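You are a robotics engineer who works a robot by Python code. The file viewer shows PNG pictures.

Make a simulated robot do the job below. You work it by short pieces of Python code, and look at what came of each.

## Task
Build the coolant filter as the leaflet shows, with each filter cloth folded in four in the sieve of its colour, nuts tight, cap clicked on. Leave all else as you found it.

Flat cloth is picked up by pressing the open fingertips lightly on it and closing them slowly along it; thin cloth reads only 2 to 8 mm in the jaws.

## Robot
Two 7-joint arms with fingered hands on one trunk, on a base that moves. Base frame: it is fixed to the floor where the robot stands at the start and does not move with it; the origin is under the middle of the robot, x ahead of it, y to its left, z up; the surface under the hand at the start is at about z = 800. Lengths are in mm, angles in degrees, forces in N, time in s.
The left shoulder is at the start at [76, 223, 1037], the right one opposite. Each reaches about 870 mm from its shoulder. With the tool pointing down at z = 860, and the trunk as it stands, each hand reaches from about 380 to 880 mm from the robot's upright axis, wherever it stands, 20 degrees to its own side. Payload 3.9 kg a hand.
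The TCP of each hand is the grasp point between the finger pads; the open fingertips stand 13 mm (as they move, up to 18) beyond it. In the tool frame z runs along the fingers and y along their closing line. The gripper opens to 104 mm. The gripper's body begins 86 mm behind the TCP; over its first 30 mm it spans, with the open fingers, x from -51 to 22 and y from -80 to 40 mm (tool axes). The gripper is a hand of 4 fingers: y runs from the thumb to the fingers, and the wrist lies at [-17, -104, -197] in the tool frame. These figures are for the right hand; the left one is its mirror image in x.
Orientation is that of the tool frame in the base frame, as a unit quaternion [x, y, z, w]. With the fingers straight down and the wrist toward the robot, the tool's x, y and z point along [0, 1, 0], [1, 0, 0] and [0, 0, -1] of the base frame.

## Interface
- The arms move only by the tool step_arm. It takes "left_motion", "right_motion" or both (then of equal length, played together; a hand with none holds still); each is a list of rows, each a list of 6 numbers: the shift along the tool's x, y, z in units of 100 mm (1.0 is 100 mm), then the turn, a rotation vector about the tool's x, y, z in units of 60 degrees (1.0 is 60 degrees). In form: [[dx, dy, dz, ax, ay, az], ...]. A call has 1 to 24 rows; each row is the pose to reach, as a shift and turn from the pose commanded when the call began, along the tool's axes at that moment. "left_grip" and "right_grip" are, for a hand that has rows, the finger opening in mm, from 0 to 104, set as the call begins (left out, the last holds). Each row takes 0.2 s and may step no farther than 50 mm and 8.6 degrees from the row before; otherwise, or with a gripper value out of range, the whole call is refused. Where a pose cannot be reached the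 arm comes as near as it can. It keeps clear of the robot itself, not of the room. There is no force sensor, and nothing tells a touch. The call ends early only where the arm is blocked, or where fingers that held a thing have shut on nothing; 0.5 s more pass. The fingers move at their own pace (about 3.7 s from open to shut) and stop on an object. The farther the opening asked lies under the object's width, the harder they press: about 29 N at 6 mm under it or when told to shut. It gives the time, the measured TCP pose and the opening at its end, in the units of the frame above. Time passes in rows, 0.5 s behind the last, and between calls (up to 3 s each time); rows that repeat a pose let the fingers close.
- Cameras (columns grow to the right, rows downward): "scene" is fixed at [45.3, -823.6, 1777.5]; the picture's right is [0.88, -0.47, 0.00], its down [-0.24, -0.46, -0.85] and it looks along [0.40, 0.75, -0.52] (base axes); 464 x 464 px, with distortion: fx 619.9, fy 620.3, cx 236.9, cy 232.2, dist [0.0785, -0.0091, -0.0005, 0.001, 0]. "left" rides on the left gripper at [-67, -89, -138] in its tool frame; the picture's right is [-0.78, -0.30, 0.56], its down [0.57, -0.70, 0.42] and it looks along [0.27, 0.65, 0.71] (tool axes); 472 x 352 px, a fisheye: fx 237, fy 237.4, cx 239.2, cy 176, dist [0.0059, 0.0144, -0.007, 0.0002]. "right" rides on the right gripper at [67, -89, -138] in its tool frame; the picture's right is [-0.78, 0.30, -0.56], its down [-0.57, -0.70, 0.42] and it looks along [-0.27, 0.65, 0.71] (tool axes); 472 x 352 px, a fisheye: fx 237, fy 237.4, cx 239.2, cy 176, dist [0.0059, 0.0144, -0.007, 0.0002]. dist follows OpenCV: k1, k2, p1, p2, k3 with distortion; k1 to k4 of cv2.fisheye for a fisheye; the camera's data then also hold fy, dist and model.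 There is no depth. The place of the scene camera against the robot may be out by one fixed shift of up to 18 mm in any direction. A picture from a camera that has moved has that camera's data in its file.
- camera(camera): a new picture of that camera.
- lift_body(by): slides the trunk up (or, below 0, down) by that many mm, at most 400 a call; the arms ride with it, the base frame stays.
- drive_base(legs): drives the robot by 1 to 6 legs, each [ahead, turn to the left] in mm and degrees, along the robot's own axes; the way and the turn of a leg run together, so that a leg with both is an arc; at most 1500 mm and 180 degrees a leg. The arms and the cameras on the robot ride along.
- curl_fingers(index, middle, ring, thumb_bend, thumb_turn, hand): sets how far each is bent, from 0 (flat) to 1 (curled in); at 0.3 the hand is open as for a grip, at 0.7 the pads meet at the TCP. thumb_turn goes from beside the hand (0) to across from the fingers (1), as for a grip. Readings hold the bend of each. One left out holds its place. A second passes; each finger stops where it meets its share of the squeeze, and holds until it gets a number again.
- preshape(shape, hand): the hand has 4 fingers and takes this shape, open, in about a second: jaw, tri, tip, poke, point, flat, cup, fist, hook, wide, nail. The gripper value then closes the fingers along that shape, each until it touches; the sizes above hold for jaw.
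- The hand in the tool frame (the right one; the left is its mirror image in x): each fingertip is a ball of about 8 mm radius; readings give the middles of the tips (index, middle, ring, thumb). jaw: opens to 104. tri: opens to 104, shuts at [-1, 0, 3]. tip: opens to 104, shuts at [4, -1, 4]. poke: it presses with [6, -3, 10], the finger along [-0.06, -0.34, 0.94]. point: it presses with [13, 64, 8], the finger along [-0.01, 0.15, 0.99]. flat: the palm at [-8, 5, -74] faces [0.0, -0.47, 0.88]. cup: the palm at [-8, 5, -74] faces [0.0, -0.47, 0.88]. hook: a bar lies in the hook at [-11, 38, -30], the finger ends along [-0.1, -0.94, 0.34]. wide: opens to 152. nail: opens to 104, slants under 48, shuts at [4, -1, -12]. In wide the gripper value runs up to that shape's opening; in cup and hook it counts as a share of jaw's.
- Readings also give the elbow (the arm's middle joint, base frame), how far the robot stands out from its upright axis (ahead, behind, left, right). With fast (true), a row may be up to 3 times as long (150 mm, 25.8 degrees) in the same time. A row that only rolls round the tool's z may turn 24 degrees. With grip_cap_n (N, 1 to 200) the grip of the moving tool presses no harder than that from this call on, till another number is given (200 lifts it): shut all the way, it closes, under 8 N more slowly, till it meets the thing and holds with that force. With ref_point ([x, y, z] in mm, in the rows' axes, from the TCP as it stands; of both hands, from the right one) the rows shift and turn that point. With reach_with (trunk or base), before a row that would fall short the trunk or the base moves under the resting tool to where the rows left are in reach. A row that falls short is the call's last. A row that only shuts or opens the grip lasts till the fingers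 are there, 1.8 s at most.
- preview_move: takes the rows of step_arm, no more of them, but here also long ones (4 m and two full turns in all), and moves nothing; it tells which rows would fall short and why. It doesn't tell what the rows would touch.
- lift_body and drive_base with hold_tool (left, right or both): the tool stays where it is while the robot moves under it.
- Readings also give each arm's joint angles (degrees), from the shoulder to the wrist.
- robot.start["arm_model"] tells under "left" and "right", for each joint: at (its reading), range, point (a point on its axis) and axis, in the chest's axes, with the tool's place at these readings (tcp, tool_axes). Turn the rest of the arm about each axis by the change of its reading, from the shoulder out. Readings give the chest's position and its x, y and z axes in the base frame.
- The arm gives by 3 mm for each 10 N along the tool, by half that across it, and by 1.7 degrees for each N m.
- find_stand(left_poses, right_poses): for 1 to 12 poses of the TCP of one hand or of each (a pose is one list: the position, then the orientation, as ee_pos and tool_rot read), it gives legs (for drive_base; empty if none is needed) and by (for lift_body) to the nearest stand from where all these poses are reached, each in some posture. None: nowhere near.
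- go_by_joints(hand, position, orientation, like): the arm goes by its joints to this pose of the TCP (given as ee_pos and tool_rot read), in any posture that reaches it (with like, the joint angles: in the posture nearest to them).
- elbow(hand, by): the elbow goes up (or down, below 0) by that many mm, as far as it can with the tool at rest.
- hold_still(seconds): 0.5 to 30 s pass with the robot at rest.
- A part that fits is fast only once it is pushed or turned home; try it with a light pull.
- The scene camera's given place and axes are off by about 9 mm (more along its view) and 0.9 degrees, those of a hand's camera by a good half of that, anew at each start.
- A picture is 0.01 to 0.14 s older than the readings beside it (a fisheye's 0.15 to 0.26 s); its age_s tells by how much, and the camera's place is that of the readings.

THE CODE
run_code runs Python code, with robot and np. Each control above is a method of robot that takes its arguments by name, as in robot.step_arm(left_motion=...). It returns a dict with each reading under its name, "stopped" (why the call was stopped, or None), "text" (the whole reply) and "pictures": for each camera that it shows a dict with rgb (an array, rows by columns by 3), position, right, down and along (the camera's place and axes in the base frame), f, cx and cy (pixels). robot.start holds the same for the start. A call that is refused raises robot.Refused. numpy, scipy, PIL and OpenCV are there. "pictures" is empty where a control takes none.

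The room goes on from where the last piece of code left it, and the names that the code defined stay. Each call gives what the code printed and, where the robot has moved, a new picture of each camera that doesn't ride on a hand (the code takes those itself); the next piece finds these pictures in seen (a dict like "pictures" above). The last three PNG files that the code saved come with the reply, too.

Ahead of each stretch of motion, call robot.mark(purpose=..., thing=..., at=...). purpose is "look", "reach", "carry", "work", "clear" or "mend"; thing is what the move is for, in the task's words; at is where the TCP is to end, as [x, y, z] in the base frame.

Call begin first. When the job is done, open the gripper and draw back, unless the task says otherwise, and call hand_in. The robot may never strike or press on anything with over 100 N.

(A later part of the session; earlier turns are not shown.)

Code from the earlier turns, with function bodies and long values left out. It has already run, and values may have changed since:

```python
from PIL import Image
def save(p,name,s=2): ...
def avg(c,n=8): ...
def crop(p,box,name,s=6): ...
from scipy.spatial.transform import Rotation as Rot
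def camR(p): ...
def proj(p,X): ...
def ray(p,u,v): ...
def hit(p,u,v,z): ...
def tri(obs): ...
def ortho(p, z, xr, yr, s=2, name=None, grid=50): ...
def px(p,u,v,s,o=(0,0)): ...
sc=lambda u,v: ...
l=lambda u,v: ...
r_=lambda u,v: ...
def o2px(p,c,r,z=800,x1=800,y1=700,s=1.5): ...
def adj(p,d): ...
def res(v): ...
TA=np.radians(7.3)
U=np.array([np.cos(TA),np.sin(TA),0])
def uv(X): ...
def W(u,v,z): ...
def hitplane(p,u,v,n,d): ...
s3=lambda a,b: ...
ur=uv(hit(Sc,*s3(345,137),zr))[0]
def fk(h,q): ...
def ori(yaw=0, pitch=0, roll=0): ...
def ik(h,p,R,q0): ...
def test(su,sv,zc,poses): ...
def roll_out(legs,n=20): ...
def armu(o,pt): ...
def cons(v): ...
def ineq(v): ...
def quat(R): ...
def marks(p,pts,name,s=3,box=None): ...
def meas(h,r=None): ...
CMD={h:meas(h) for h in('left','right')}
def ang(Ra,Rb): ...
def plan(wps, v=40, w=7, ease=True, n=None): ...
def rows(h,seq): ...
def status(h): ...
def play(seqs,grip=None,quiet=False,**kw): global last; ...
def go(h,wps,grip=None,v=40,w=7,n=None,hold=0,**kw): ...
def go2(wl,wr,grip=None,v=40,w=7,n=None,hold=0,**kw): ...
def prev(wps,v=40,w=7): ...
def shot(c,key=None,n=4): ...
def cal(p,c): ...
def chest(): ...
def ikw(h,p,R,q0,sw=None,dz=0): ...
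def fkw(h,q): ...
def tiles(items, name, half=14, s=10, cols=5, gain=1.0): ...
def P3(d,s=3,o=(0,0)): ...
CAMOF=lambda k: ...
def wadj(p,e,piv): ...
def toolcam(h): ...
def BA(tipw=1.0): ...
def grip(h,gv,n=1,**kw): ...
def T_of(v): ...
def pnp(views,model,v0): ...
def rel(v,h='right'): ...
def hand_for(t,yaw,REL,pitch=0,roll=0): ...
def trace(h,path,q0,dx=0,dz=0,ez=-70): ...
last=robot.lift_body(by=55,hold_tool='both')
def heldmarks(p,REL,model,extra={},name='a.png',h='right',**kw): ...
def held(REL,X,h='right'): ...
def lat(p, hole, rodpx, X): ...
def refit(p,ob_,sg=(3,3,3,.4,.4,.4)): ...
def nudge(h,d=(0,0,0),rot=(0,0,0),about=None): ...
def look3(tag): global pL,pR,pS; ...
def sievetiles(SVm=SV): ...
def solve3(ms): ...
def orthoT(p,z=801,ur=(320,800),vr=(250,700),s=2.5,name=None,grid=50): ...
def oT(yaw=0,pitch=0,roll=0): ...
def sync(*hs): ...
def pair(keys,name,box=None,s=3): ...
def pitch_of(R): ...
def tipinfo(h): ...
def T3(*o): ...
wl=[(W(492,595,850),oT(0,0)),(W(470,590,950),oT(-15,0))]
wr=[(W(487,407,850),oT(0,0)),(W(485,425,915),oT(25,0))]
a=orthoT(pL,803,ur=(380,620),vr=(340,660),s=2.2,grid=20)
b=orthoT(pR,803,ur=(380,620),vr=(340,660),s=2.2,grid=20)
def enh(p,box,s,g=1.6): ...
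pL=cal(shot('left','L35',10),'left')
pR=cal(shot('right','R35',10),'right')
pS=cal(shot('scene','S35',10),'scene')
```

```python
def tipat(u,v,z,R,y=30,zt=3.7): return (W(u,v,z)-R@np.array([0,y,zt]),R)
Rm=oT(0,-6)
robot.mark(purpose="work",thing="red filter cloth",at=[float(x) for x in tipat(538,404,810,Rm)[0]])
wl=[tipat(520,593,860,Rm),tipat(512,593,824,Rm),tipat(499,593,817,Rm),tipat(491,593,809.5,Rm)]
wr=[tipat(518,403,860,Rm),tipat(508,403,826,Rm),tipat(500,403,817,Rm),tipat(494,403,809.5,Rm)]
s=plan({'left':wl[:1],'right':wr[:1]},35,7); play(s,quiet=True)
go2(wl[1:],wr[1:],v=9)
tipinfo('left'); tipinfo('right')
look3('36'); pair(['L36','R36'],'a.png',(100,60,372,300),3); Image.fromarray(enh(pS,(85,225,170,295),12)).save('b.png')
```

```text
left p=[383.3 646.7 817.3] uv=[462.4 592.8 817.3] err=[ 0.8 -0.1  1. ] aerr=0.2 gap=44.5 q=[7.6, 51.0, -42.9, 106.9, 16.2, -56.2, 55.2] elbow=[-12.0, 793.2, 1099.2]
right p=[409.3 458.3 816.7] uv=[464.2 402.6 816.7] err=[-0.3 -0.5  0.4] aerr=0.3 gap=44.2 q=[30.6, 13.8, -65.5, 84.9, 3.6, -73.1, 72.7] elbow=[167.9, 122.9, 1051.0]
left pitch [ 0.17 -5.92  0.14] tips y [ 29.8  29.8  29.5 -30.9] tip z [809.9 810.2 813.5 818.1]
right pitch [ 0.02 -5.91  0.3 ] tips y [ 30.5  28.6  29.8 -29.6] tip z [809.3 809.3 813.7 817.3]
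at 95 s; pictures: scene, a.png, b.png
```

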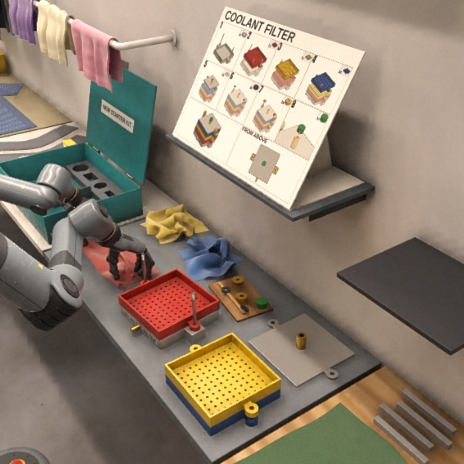

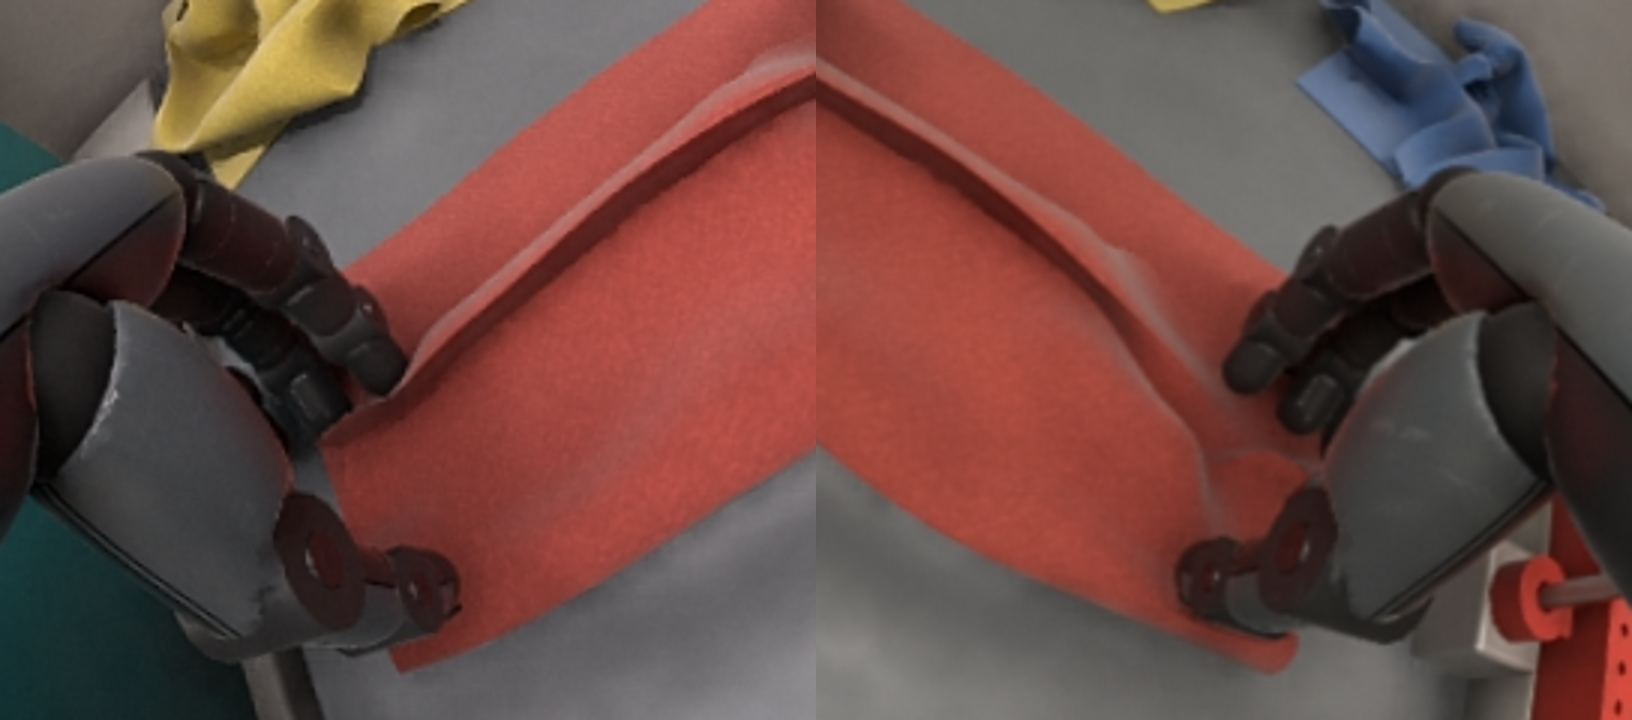

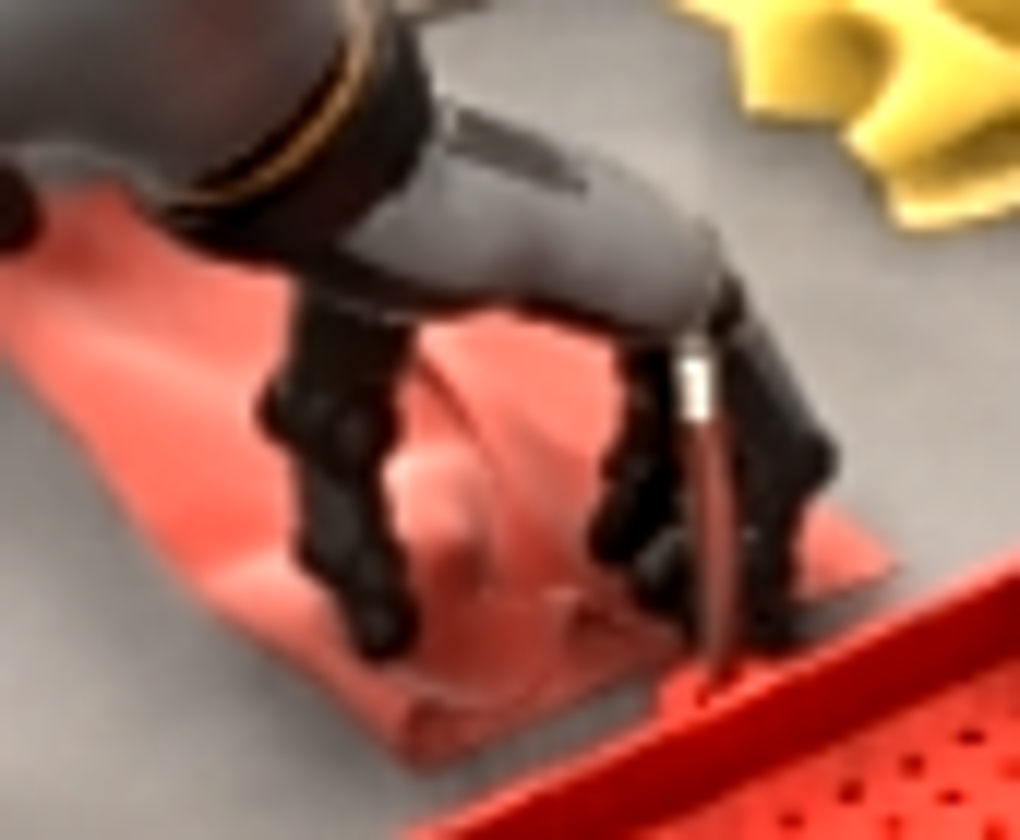

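```python
go2([nudge('left',20*U+[0,0,-0.7])],[nudge('right',20*U+[0,0,-0.7])],v=6)
tipinfo('left'); tipinfo('right')
look3('37'); pair(['L37','R37'],'a.png',(100,60,372,300),3)
a=orthoT(pL,803,ur=(380,620),vr=(340,660),s=2.2,grid=20); b=orthoT(pR,803,ur=(380,620),vr=(340,660),s=2.2,grid=20)
Image.fromarray(np.hstack([a,b])).save('b.png')
```

```text
left p=[402.  649.5 817.3] uv=[481.3 593.2 817.3] err=[-0.3  0.1  1.7] aerr=0.2 gap=44.5 q=[10.7, 49.5, -43.2, 103.4, 18.1, -55.9, 53.6] elbow=[2.9, 788.0, 1096.0]
right p=[428.  460.8 816.5] uv=[483.1 402.7 816.5] err=[-1.4 -0.5  0.9] aerr=0.3 gap=44.5 q=[32.7, 12.6, -64.5, 80.9, 5.2, -71.2, 71.3] elbow=[176.0, 132.0, 1056.1]
left pitch [ 0.17 -5.92  0.14] tips y [ 29.8  29.8  29.5 -30.9] tip z [809.9 810.2 813.5 818.1]
right pitch [ 0.1  -5.84  0.22] tips y [ 30.2  28.6  29.8 -29.6] tip z [810.1 809.2 813.5 817. ]
at 97 s; pictures: scene, a.png, b.png
```

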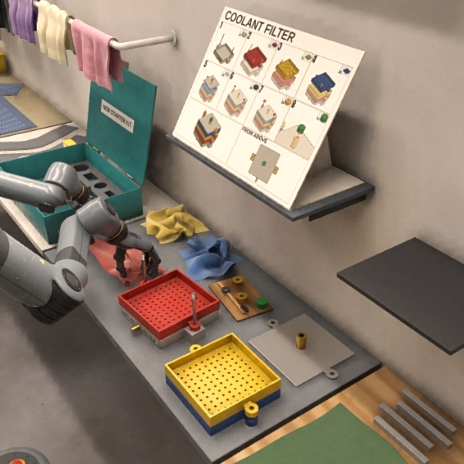

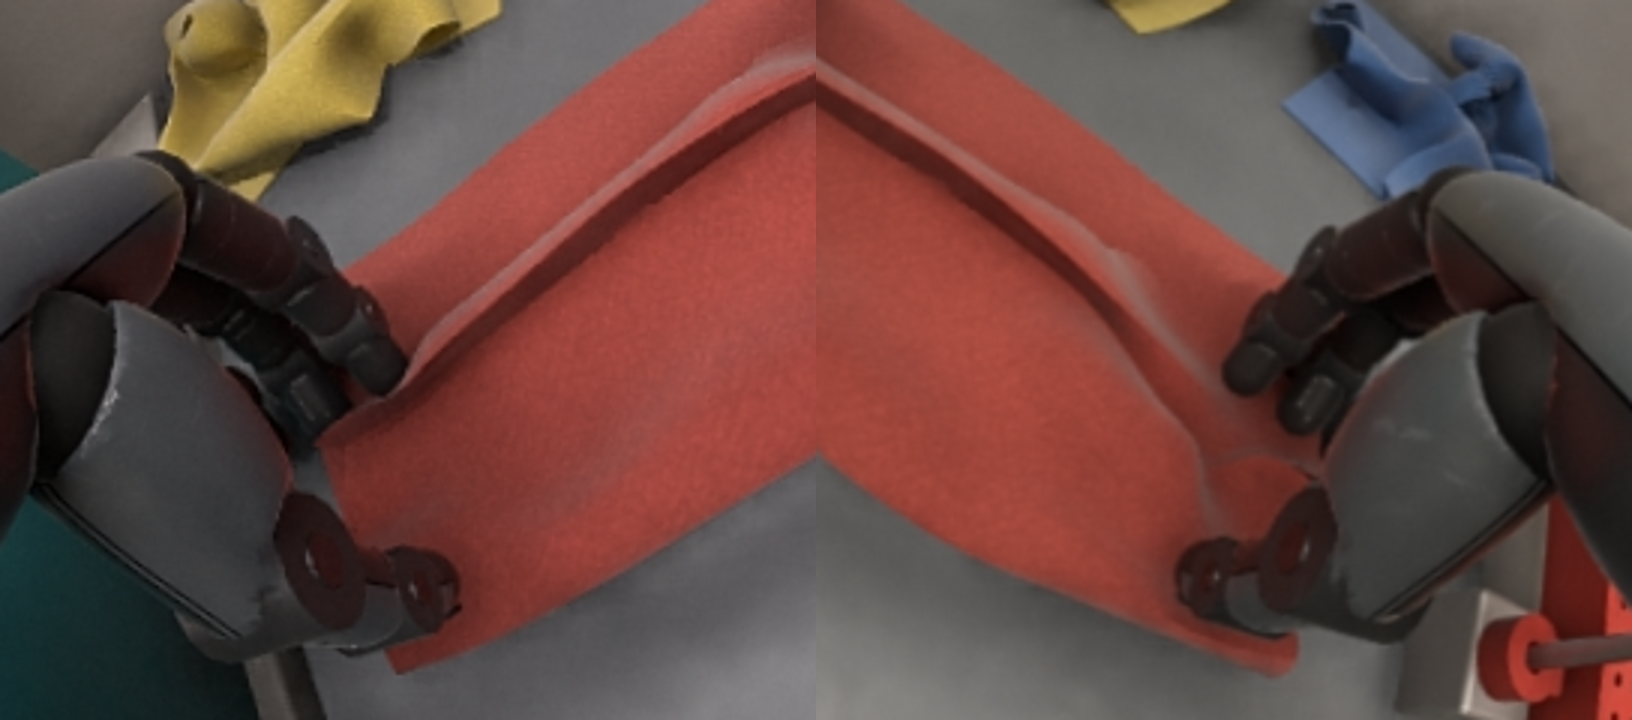

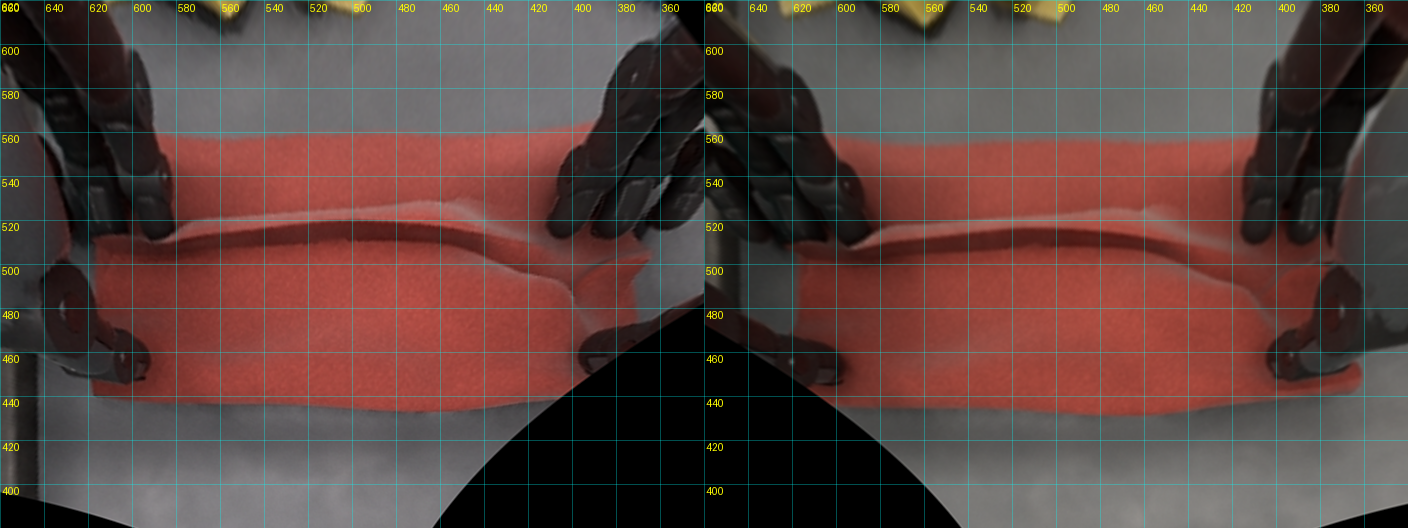

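```python
def about_tip(h,R,dz=0,y=30,zt=3.7):
    p0,R0=CMD[h]; return (p0+R0@[0,y,zt]-R@np.array([0,y,zt])+[0,0,dz],R)
go2([about_tip('left',oT(0,0.7),-2.5)],[about_tip('right',oT(0,0.7),-3)],n=3)
tipinfo('left'); tipinfo('right')
s=plan({'left':[nudge('left',16*U)],'right':[nudge('right',16*U)]},n=5,ease=False)
play(s,{'left':78,'right':78})
tipinfo('left'); tipinfo('right')
def view2(tag,z=803,ur=(380,620),vr=(340,660)):
    look3(tag); pair(['L'+tag,'R'+tag],'a.png',(100,40,372,320),3)
    a=orthoT(pL,z,ur=ur,vr=vr,s=2.2,grid=20); b=orthoT(pR,z,ur=ur,vr=vr,s=2.2,grid=20)
    Image.fromarray(np.hstack([a,b])).save('b.png')
view2('38')
```

```text
left p=[401.5 649.2 814.3] uv=[480.7 592.9 814.3] err=[-0.2 -0.1  4.7] aerr=0.2 gap=44.9 q=[6.1, 48.3, -42.2, 103.4, 7.4, -50.2, 57.9] elbow=[-16.9, 782.8, 1088.0]
right p=[427.4 461.3 814. ] uv=[482.6 403.3 814. ] err=[-1.4  0.1  4.9] aerr=0.1 gap=43.9 q=[30.6, 13.4, -67.2, 81.4, -3.6, -68.5, 76.3] elbow=[166.8, 124.9, 1050.1]
left pitch [0.08 0.74 0.2 ] tips y [ 30.8  29.8  29.5 -30.9] tip z [810.7 810.6 814.  812.2]
right pitch [0.08 0.73 0.03] tips y [ 30.2  30.8  29.8 -30.5] tip z [811.  810.5 814.6 810.6]
left p=[418.8 651.4 812.4] uv=[498.2 592.9 812.4] err=[1.2 0.1 2.8] aerr=0.4 gap=34.0 q=[8.9, 47.9, -43.3, 100.7, 8.7, -49.1, 57.8] elbow=[-4.0, 781.9, 1087.9]
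right p=[444.9 463.1 811.6] uv=[500.1 402.8 811.6] err=[ 0.2 -0.2  2.5] aerr=0.3 gap=34.3 q=[32.4, 12.4, -66.3, 78.1, -2.1, -66.7, 75.3] elbow=[174.0, 133.0, 1054.1]
left pitch [-0.01  1.06  0.01] tips y [20.9 25.3 34.1 -9.2] tip z [811.  810.6 811.7 813.5]
right pitch [ 0.24  0.49 -0.03] tips y [17.9 33.  37.9 -7.1] tip z [809.5 809.  811.4 811.9]
at 100 s; pictures: scene, a.png, b.png
```

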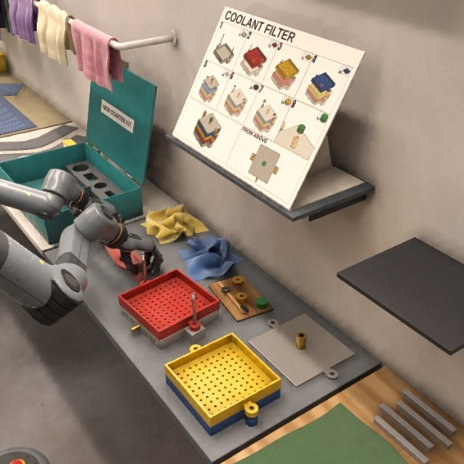

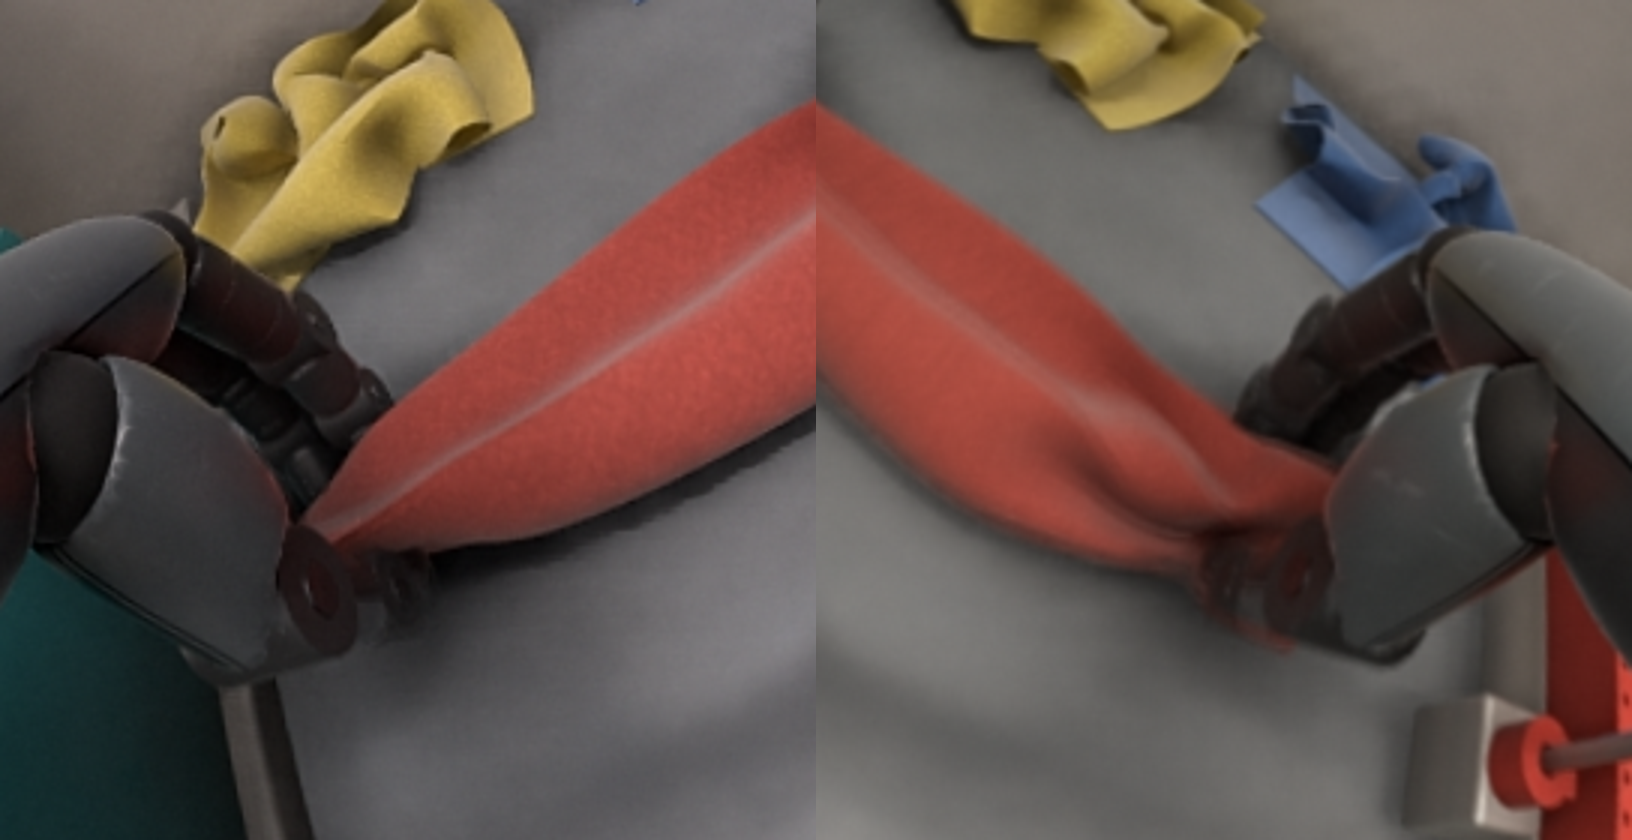

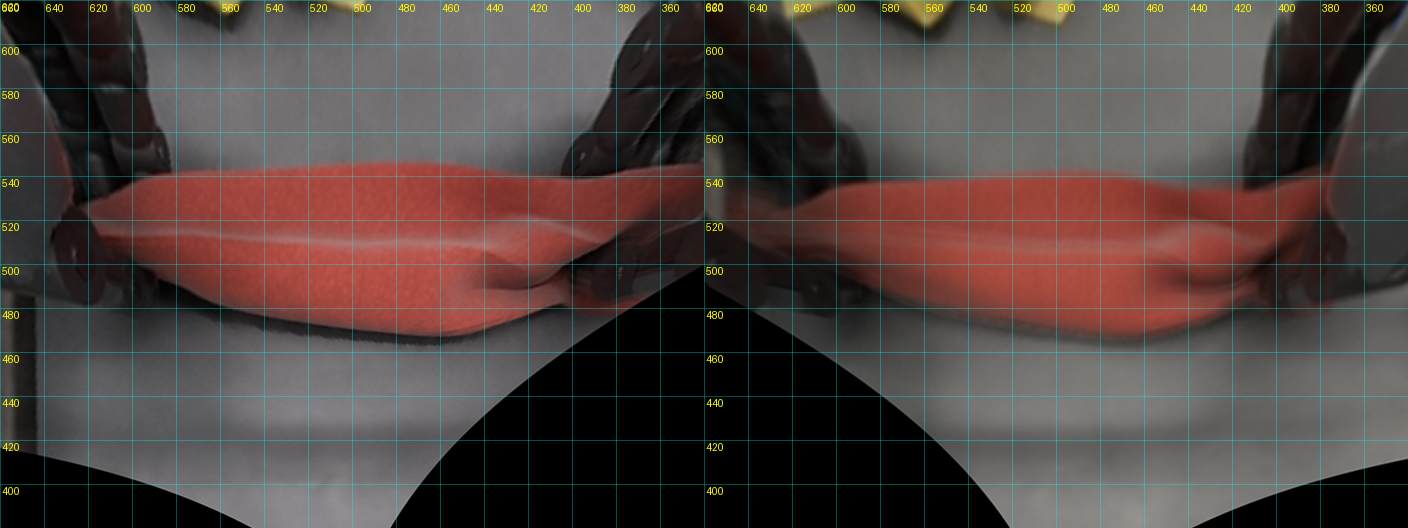

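```python
print(last['text'])
save(pL,'a.png',3); save(pR,'b.png',3); Image.fromarray(enh(pS,(85,225,170,295),12)).save('c.png')
```

```text
time_s: 99.2
left_ee_pos: [418.8, 651.4, 812.4]
left_tool_rot: [0.661, 0.751, 0.007, 0.006]
left_finger_gap: 34.0
left_shape: jaw
left_bend: [0.61, 0.57, 0.5, 0.63, 1.0]
left_fingertips: [[-9.6, 20.9, 1.8], [10.5, 25.3, 2.3], [31.8, 34.1, 1.3], [-1.5, -9.2, -1.3]]
left_joint angles: [8.9, 47.9, -43.3, 100.7, 8.7, -49.1, 57.8]
left_elbow: [-4.0, 781.9, 1087.9]
right_ee_pos: [444.9, 463.1, 811.6]
right_tool_rot: [0.659, 0.752, 0.003, 0.003]
right_finger_gap: 34.3
right_shape: jaw
right_bend: [0.64, 0.51, 0.47, 0.63, 1.0]
right_fingertips: [[8.4, 17.9, 2.2], [-11.1, 33.0, 2.9], [-32.5, 37.9, 0.5], [2.1, -7.1, -0.4]]
right_joint angles: [32.4, 12.4, -66.3, 78.1, -2.1, -66.7, 75.3]
right_elbow: [174.0, 133.0, 1054.1]
left joints allow a turn about the tool's z of: [40.0, -30.0]
right joints allow a turn about the tool's z of: [40.0, -70.0]
trunk travel left (down, up): [-743.0, 197.0]
robot x, y, heading: [-95.1, 350.8, 6.1]
stands out: [620.0, 240.0, 500.0, 310.0]
chest position: [-94.2, 348.3, 1290.8]
chest axes: [[0.9946, 0.1042, 0.0003], [-0.1042, 0.9946, 0.0], [-0.0003, -0.0001, 1.0]]
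at 100 s; pictures: a.png, b.png, c.png
```

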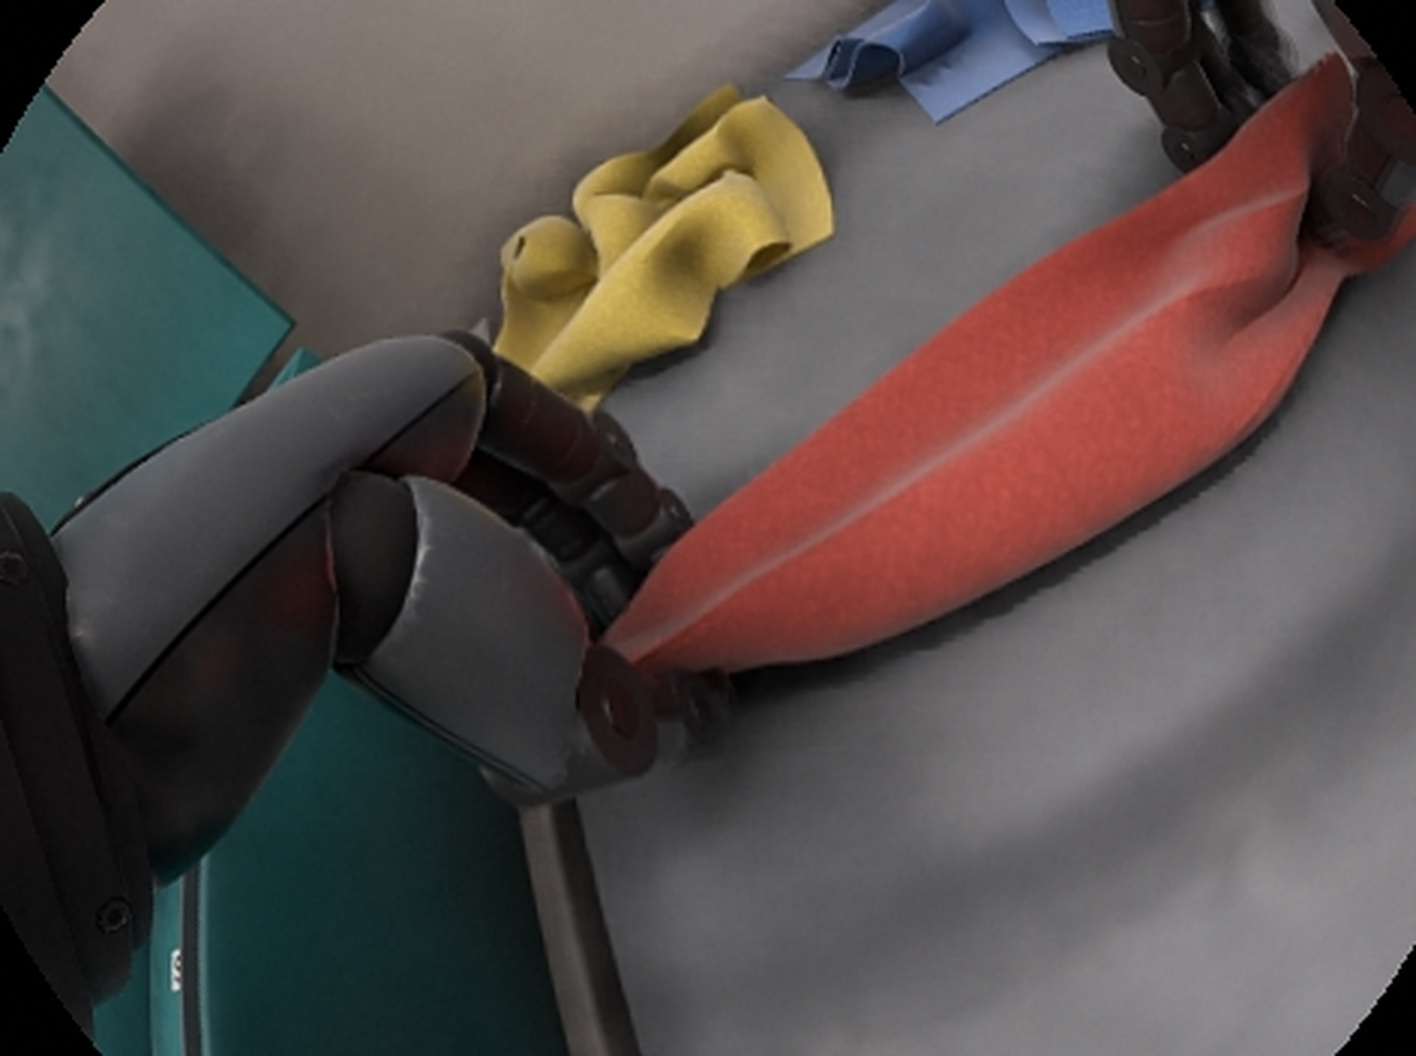

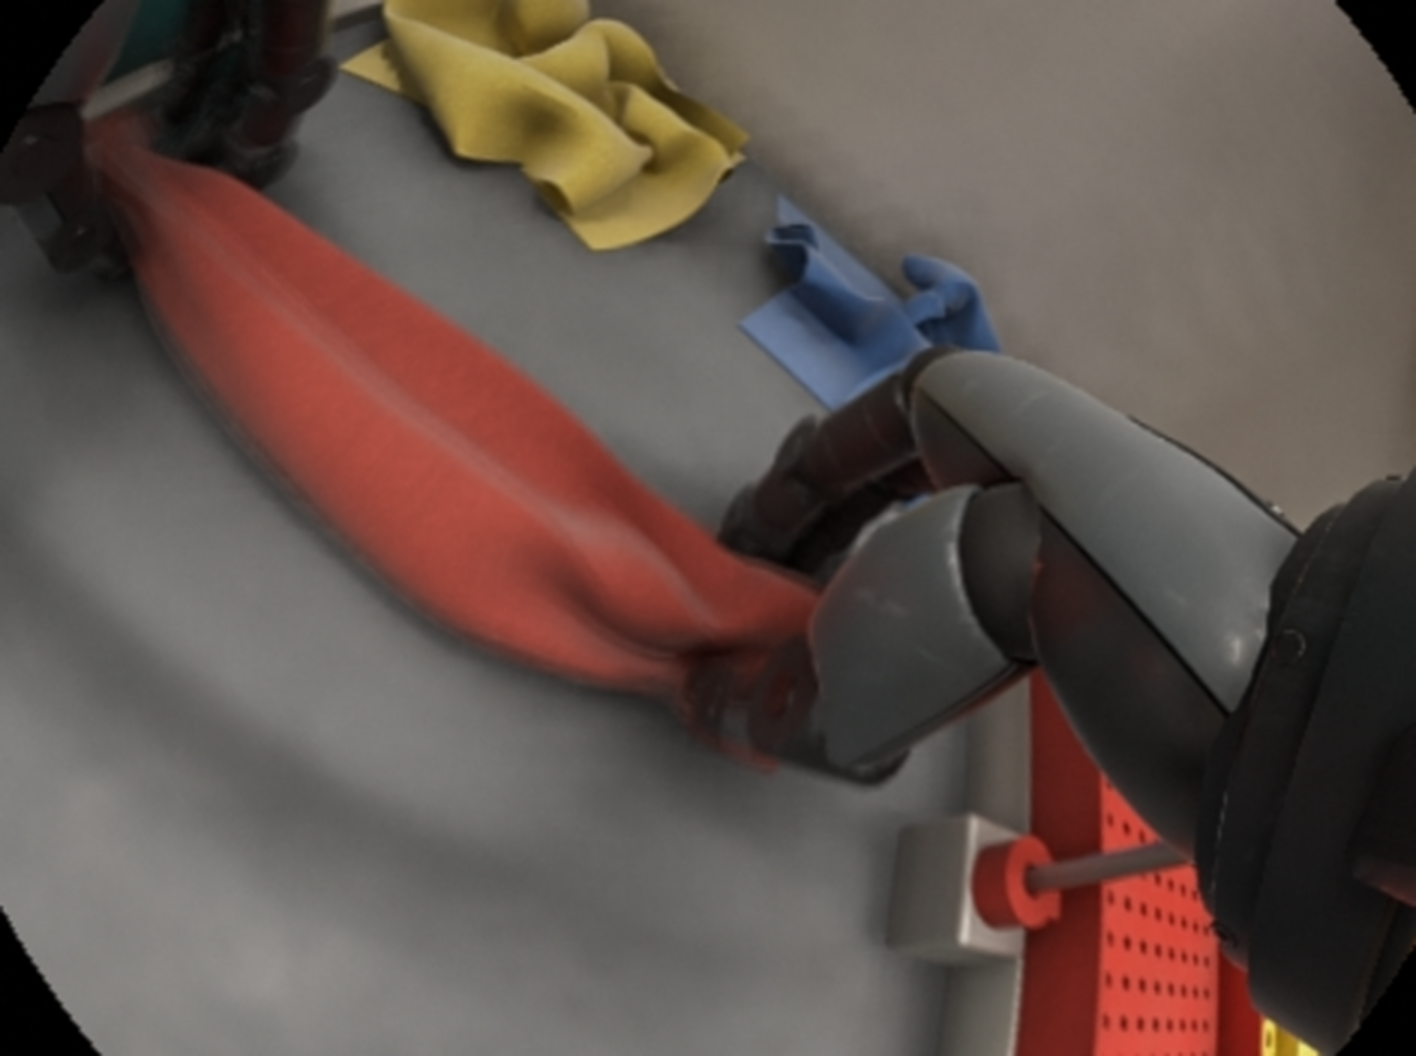

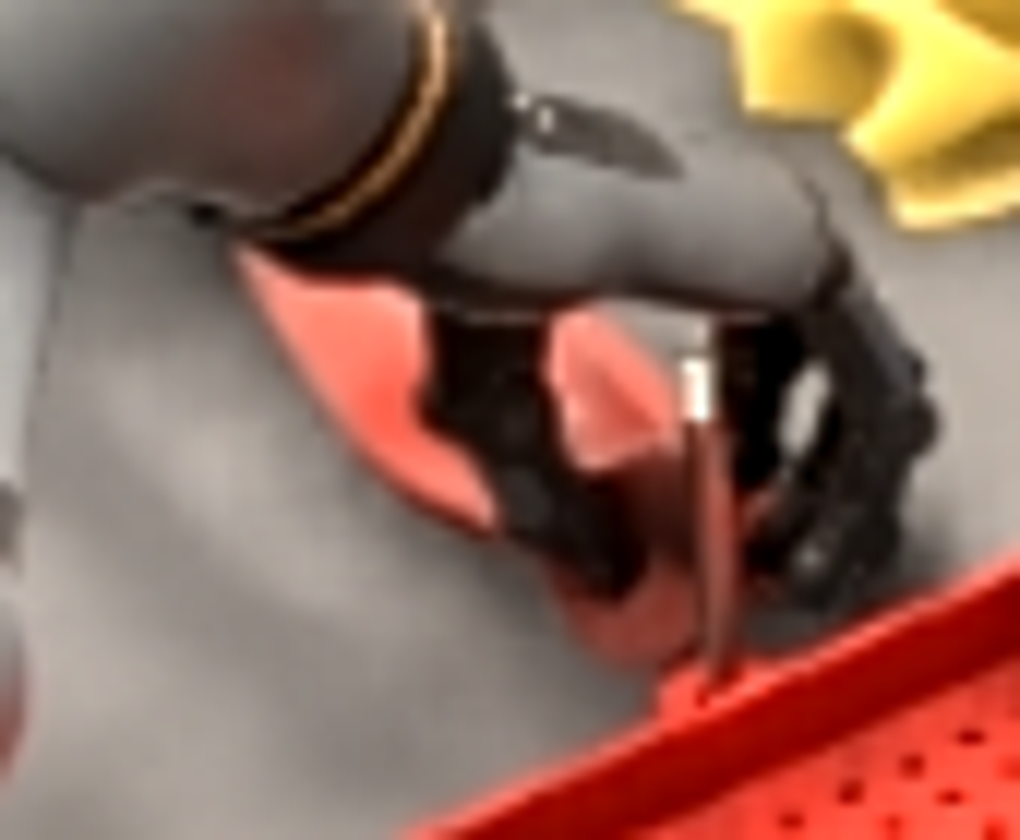

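```python
robot.mark(purpose="mend",thing="red filter cloth",at=[float(x) for x in W(490,410,910)])
al=nudge('left',(0,0,14)); ar=nudge('right',(0,0,14))
play({'left':[al]*4,'right':[ar]*4},{'left':70,'right':70})
tipinfo('left'); tipinfo('right')
go2([(W(498,593,860),oT(0,0)),(W(490,590,915),oT(0,0))],[(W(500,403,860),oT(0,0)),(W(490,405,915),oT(0,0))],v=25)
look3('39'); save(pL,'a.png',3); save(pR,'b.png',3); Image.fromarray(enh(pS,(85,225,170,295),12)).save('c.png')
```

```text
left p=[418.1 651.8 822.6] uv=[497.5 593.4 822.6] err=[ 0.5  0.5 -1. ] aerr=0.3 gap=69.0 q=[9.0, 48.9, -42.8, 102.7, 10.2, -50.9, 57.3] elbow=[-4.1, 786.0, 1092.0]
right p=[444.8 462.4 820.8] uv=[499.9 402.1 820.8] err=[ 0.1 -0.9 -2.3] aerr=0.6 gap=67.0 q=[32.4, 12.8, -65.6, 80.0, -1.5, -68.4, 74.4] elbow=[175.0, 130.0, 1055.1]
left pitch [0.08 0.5  0.13] tips y [ 41.9  43.   43.2 -43.9] tip z [819.2 819.2 821.5 819.3]
right pitch [ 0.08  0.15 -0.17] tips y [ 42.2  43.6  43.  -43.4] tip z [816.9 817.  820.7 818.1]
left p=[411.7 648.  914.2] uv=[490.7 590.4 914.2] err=[ 0.6  0.5 -0.8] aerr=0.2 gap=69.4 q=[10.1, 56.5, -37.0, 117.6, 19.8, -62.5, 55.7] elbow=[-3.9, 811.9, 1123.9]
right p=[435.2 463.5 913.4] uv=[490.6 404.4 913.4] err=[ 0.6 -0.5 -1.6] aerr=0.5 gap=67.3 q=[34.8, 15.3, -60.9, 95.2, 3.4, -82.7, 69.5] elbow=[189.0, 121.0, 1065.1]
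at 102 s; pictures: scene, a.png, b.png, c.png
```

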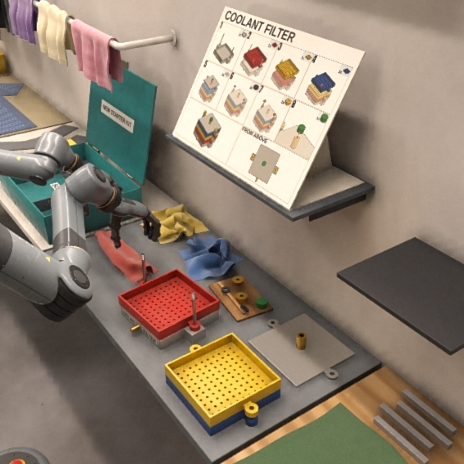

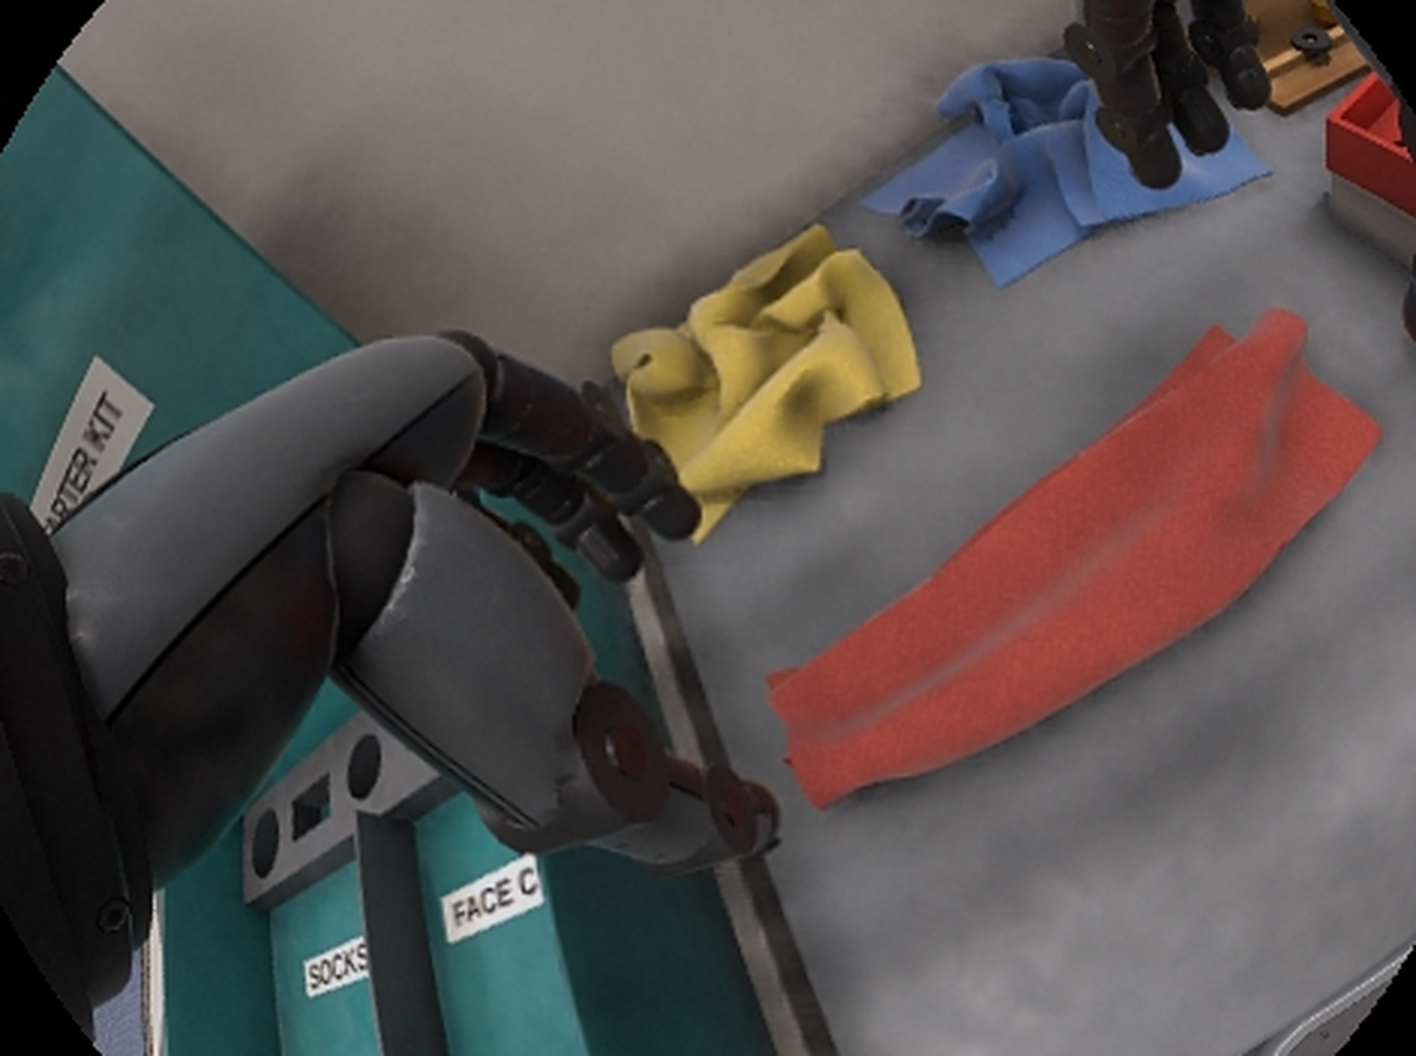

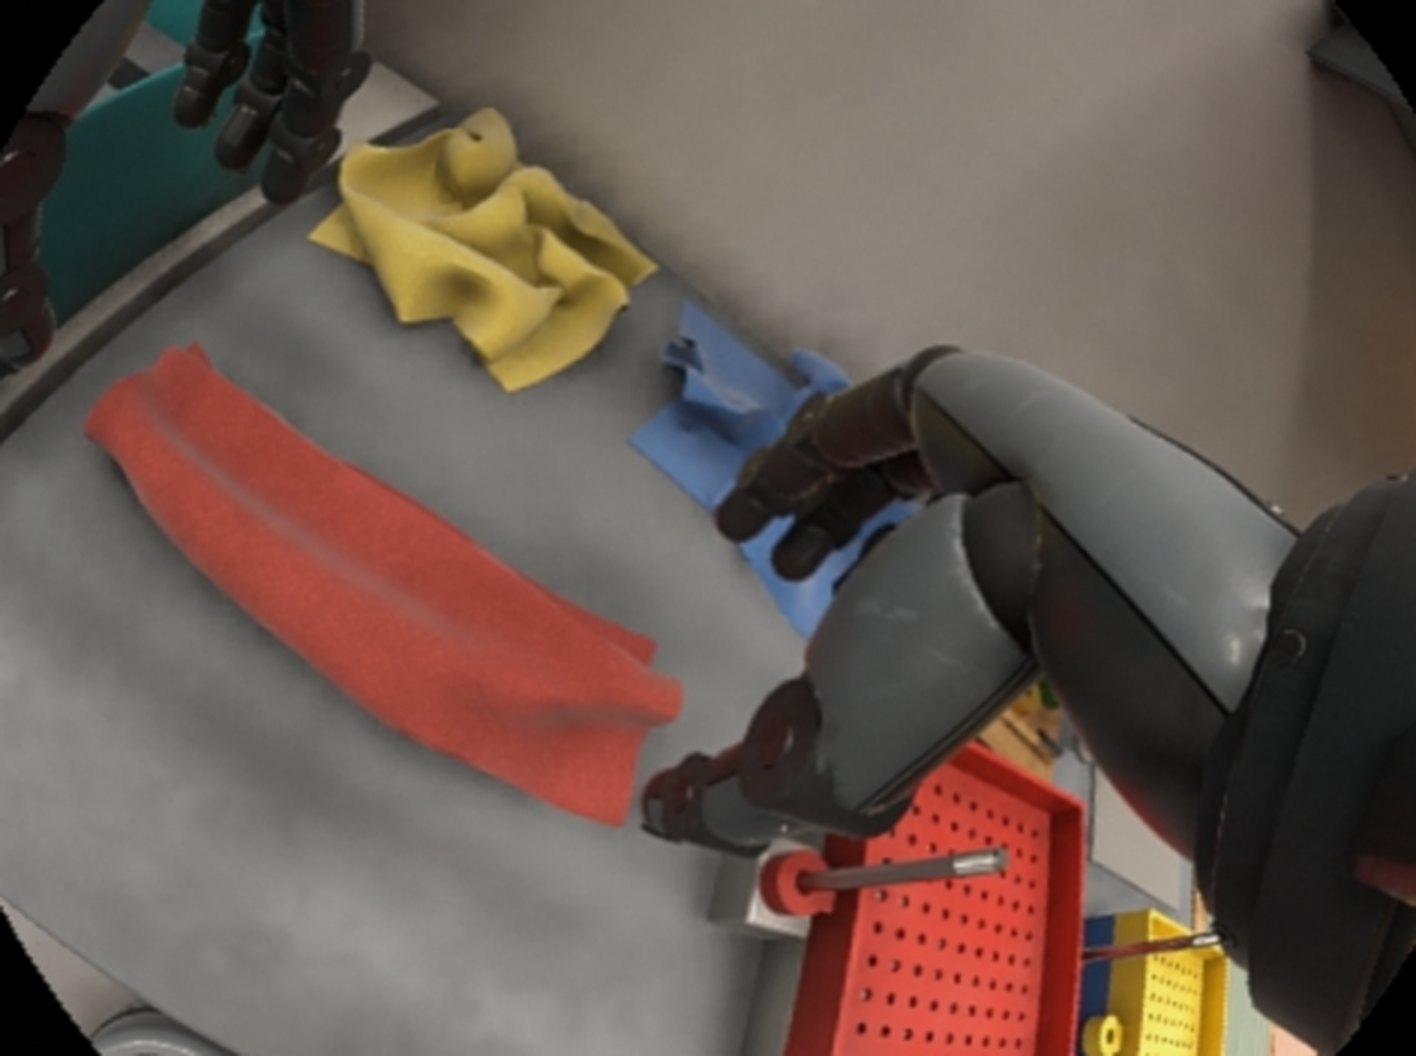

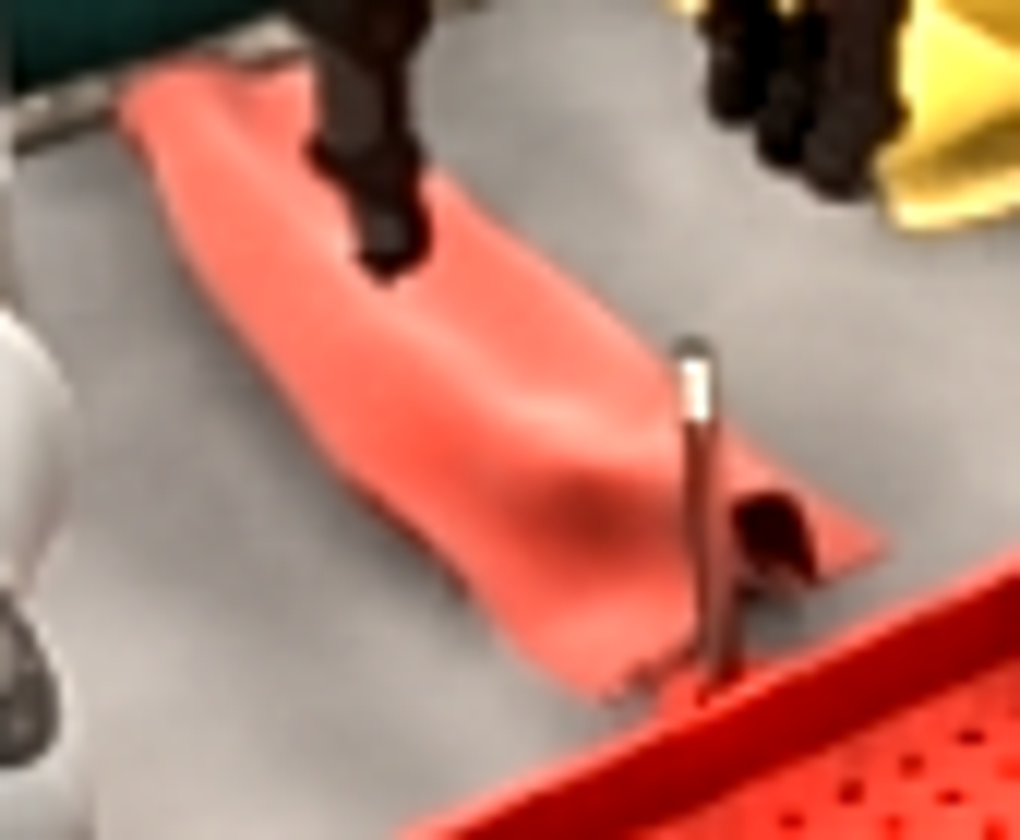

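```python
from scipy.ndimage import gaussian_filter, uniform_filter
import matplotlib
def gray_ortho(p,z,ur,vr,s=1.5):
    q=dict(p); Rt=Rot.from_euler('z',-TA).as_matrix()
    for a in('position','right','down','along'): q[a]=Rt@np.array(p[a])
    q['rgb']=p['f32']; return ortho(q,z,ur,vr,s,None,0)
def avgf(c,n=16):
    ims=[]
    for i in range(n):
        p=robot.camera(camera=c)['pictures'][c]; ims.append(p['rgb'].astype(np.float32))
    p=dict(p); m=np.mean(ims,0); p['rgb']=np.clip(m,0,255).astype(np.uint8); p['f32']=np.log(m.mean(2)+5).astype(np.float32); return cal(p,c)
A=avgf('left'); B=avgf('right')
ur,vr=(420,660),(340,660)
def hp(x): return gaussian_filter(x,1.2)-gaussian_filter(x,4)
a=hp(gray_ortho(A,803,ur,vr,2.2)); b=hp(gray_ortho(B,803,ur,vr,2.2))
Image.fromarray(np.clip(128+np.hstack([a,b])*6000,0,255).astype(np.uint8)).save('a.png')
Image.fromarray(np.hstack([orthoT(A,803,ur=ur,vr=vr,s=2.2,grid=20),orthoT(B,803,ur=ur,vr=vr,s=2.2,grid=20)])).save('b.png')
Image.fromarray(np.vstack([np.hstack([enh(A,(240,205,310,275),9),enh(A,(395,92,465,162),9)]),np.hstack([enh(B,(20,100,90,170),9),enh(B,(170,205,240,275),9)])])).save('c.png')
```

```text
Traceback (most recent call last):
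  File "code59", line 3, in <module>
    import matplotlib
ModuleNotFoundError: No module named 'matplotlib'
at 102 s; pictures: none, as the robot has not moved
```

```python
from scipy.ndimage import gaussian_filter, uniform_filter
def gray_ortho(p,z,ur,vr,s=1.5):
    q=dict(p); Rt=Rot.from_euler('z',-TA).as_matrix()
    for a in('position','right','down','along'): q[a]=Rt@np.array(p[a])
    q['rgb']=p['f32']; return ortho(q,z,ur,vr,s,None,0)
def avgf(c,n=12):
    ims=[]
    for i in range(n):
        p=robot.camera(camera=c)['pictures'][c]; ims.append(p['rgb'].astype(np.float32))
    p=dict(p); m=np.mean(ims,0); p['rgb']=np.clip(m,0,255).astype(np.uint8); p['f32']=np.log(m.mean(2)+5).astype(np.float32); return cal(p,c)
A=avgf('left'); B=avgf('right')
ur,vr=(420,660),(340,660)
def hp(x): return gaussian_filter(x,1.2)-gaussian_filter(x,4)
a=hp(gray_ortho(A,803,ur,vr,2.2)); b=hp(gray_ortho(B,803,ur,vr,2.2))
Image.fromarray(np.clip(128+np.hstack([a,b])*6000,0,255).astype(np.uint8)).save('a.png')
Image.fromarray(np.hstack([orthoT(A,803,ur=ur,vr=vr,s=2.2,grid=20),orthoT(B,803,ur=ur,vr=vr,s=2.2,grid=20)])).save('b.png')
Image.fromarray(np.vstack([np.hstack([enh(A,(240,205,310,275),9),enh(A,(395,92,465,162),9)]),np.hstack([enh(B,(20,100,90,170),9),enh(B,(170,205,240,275),9)])])).save('c.png')
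```

```text
at 102 s; pictures: a.png, b.png, c.png
```

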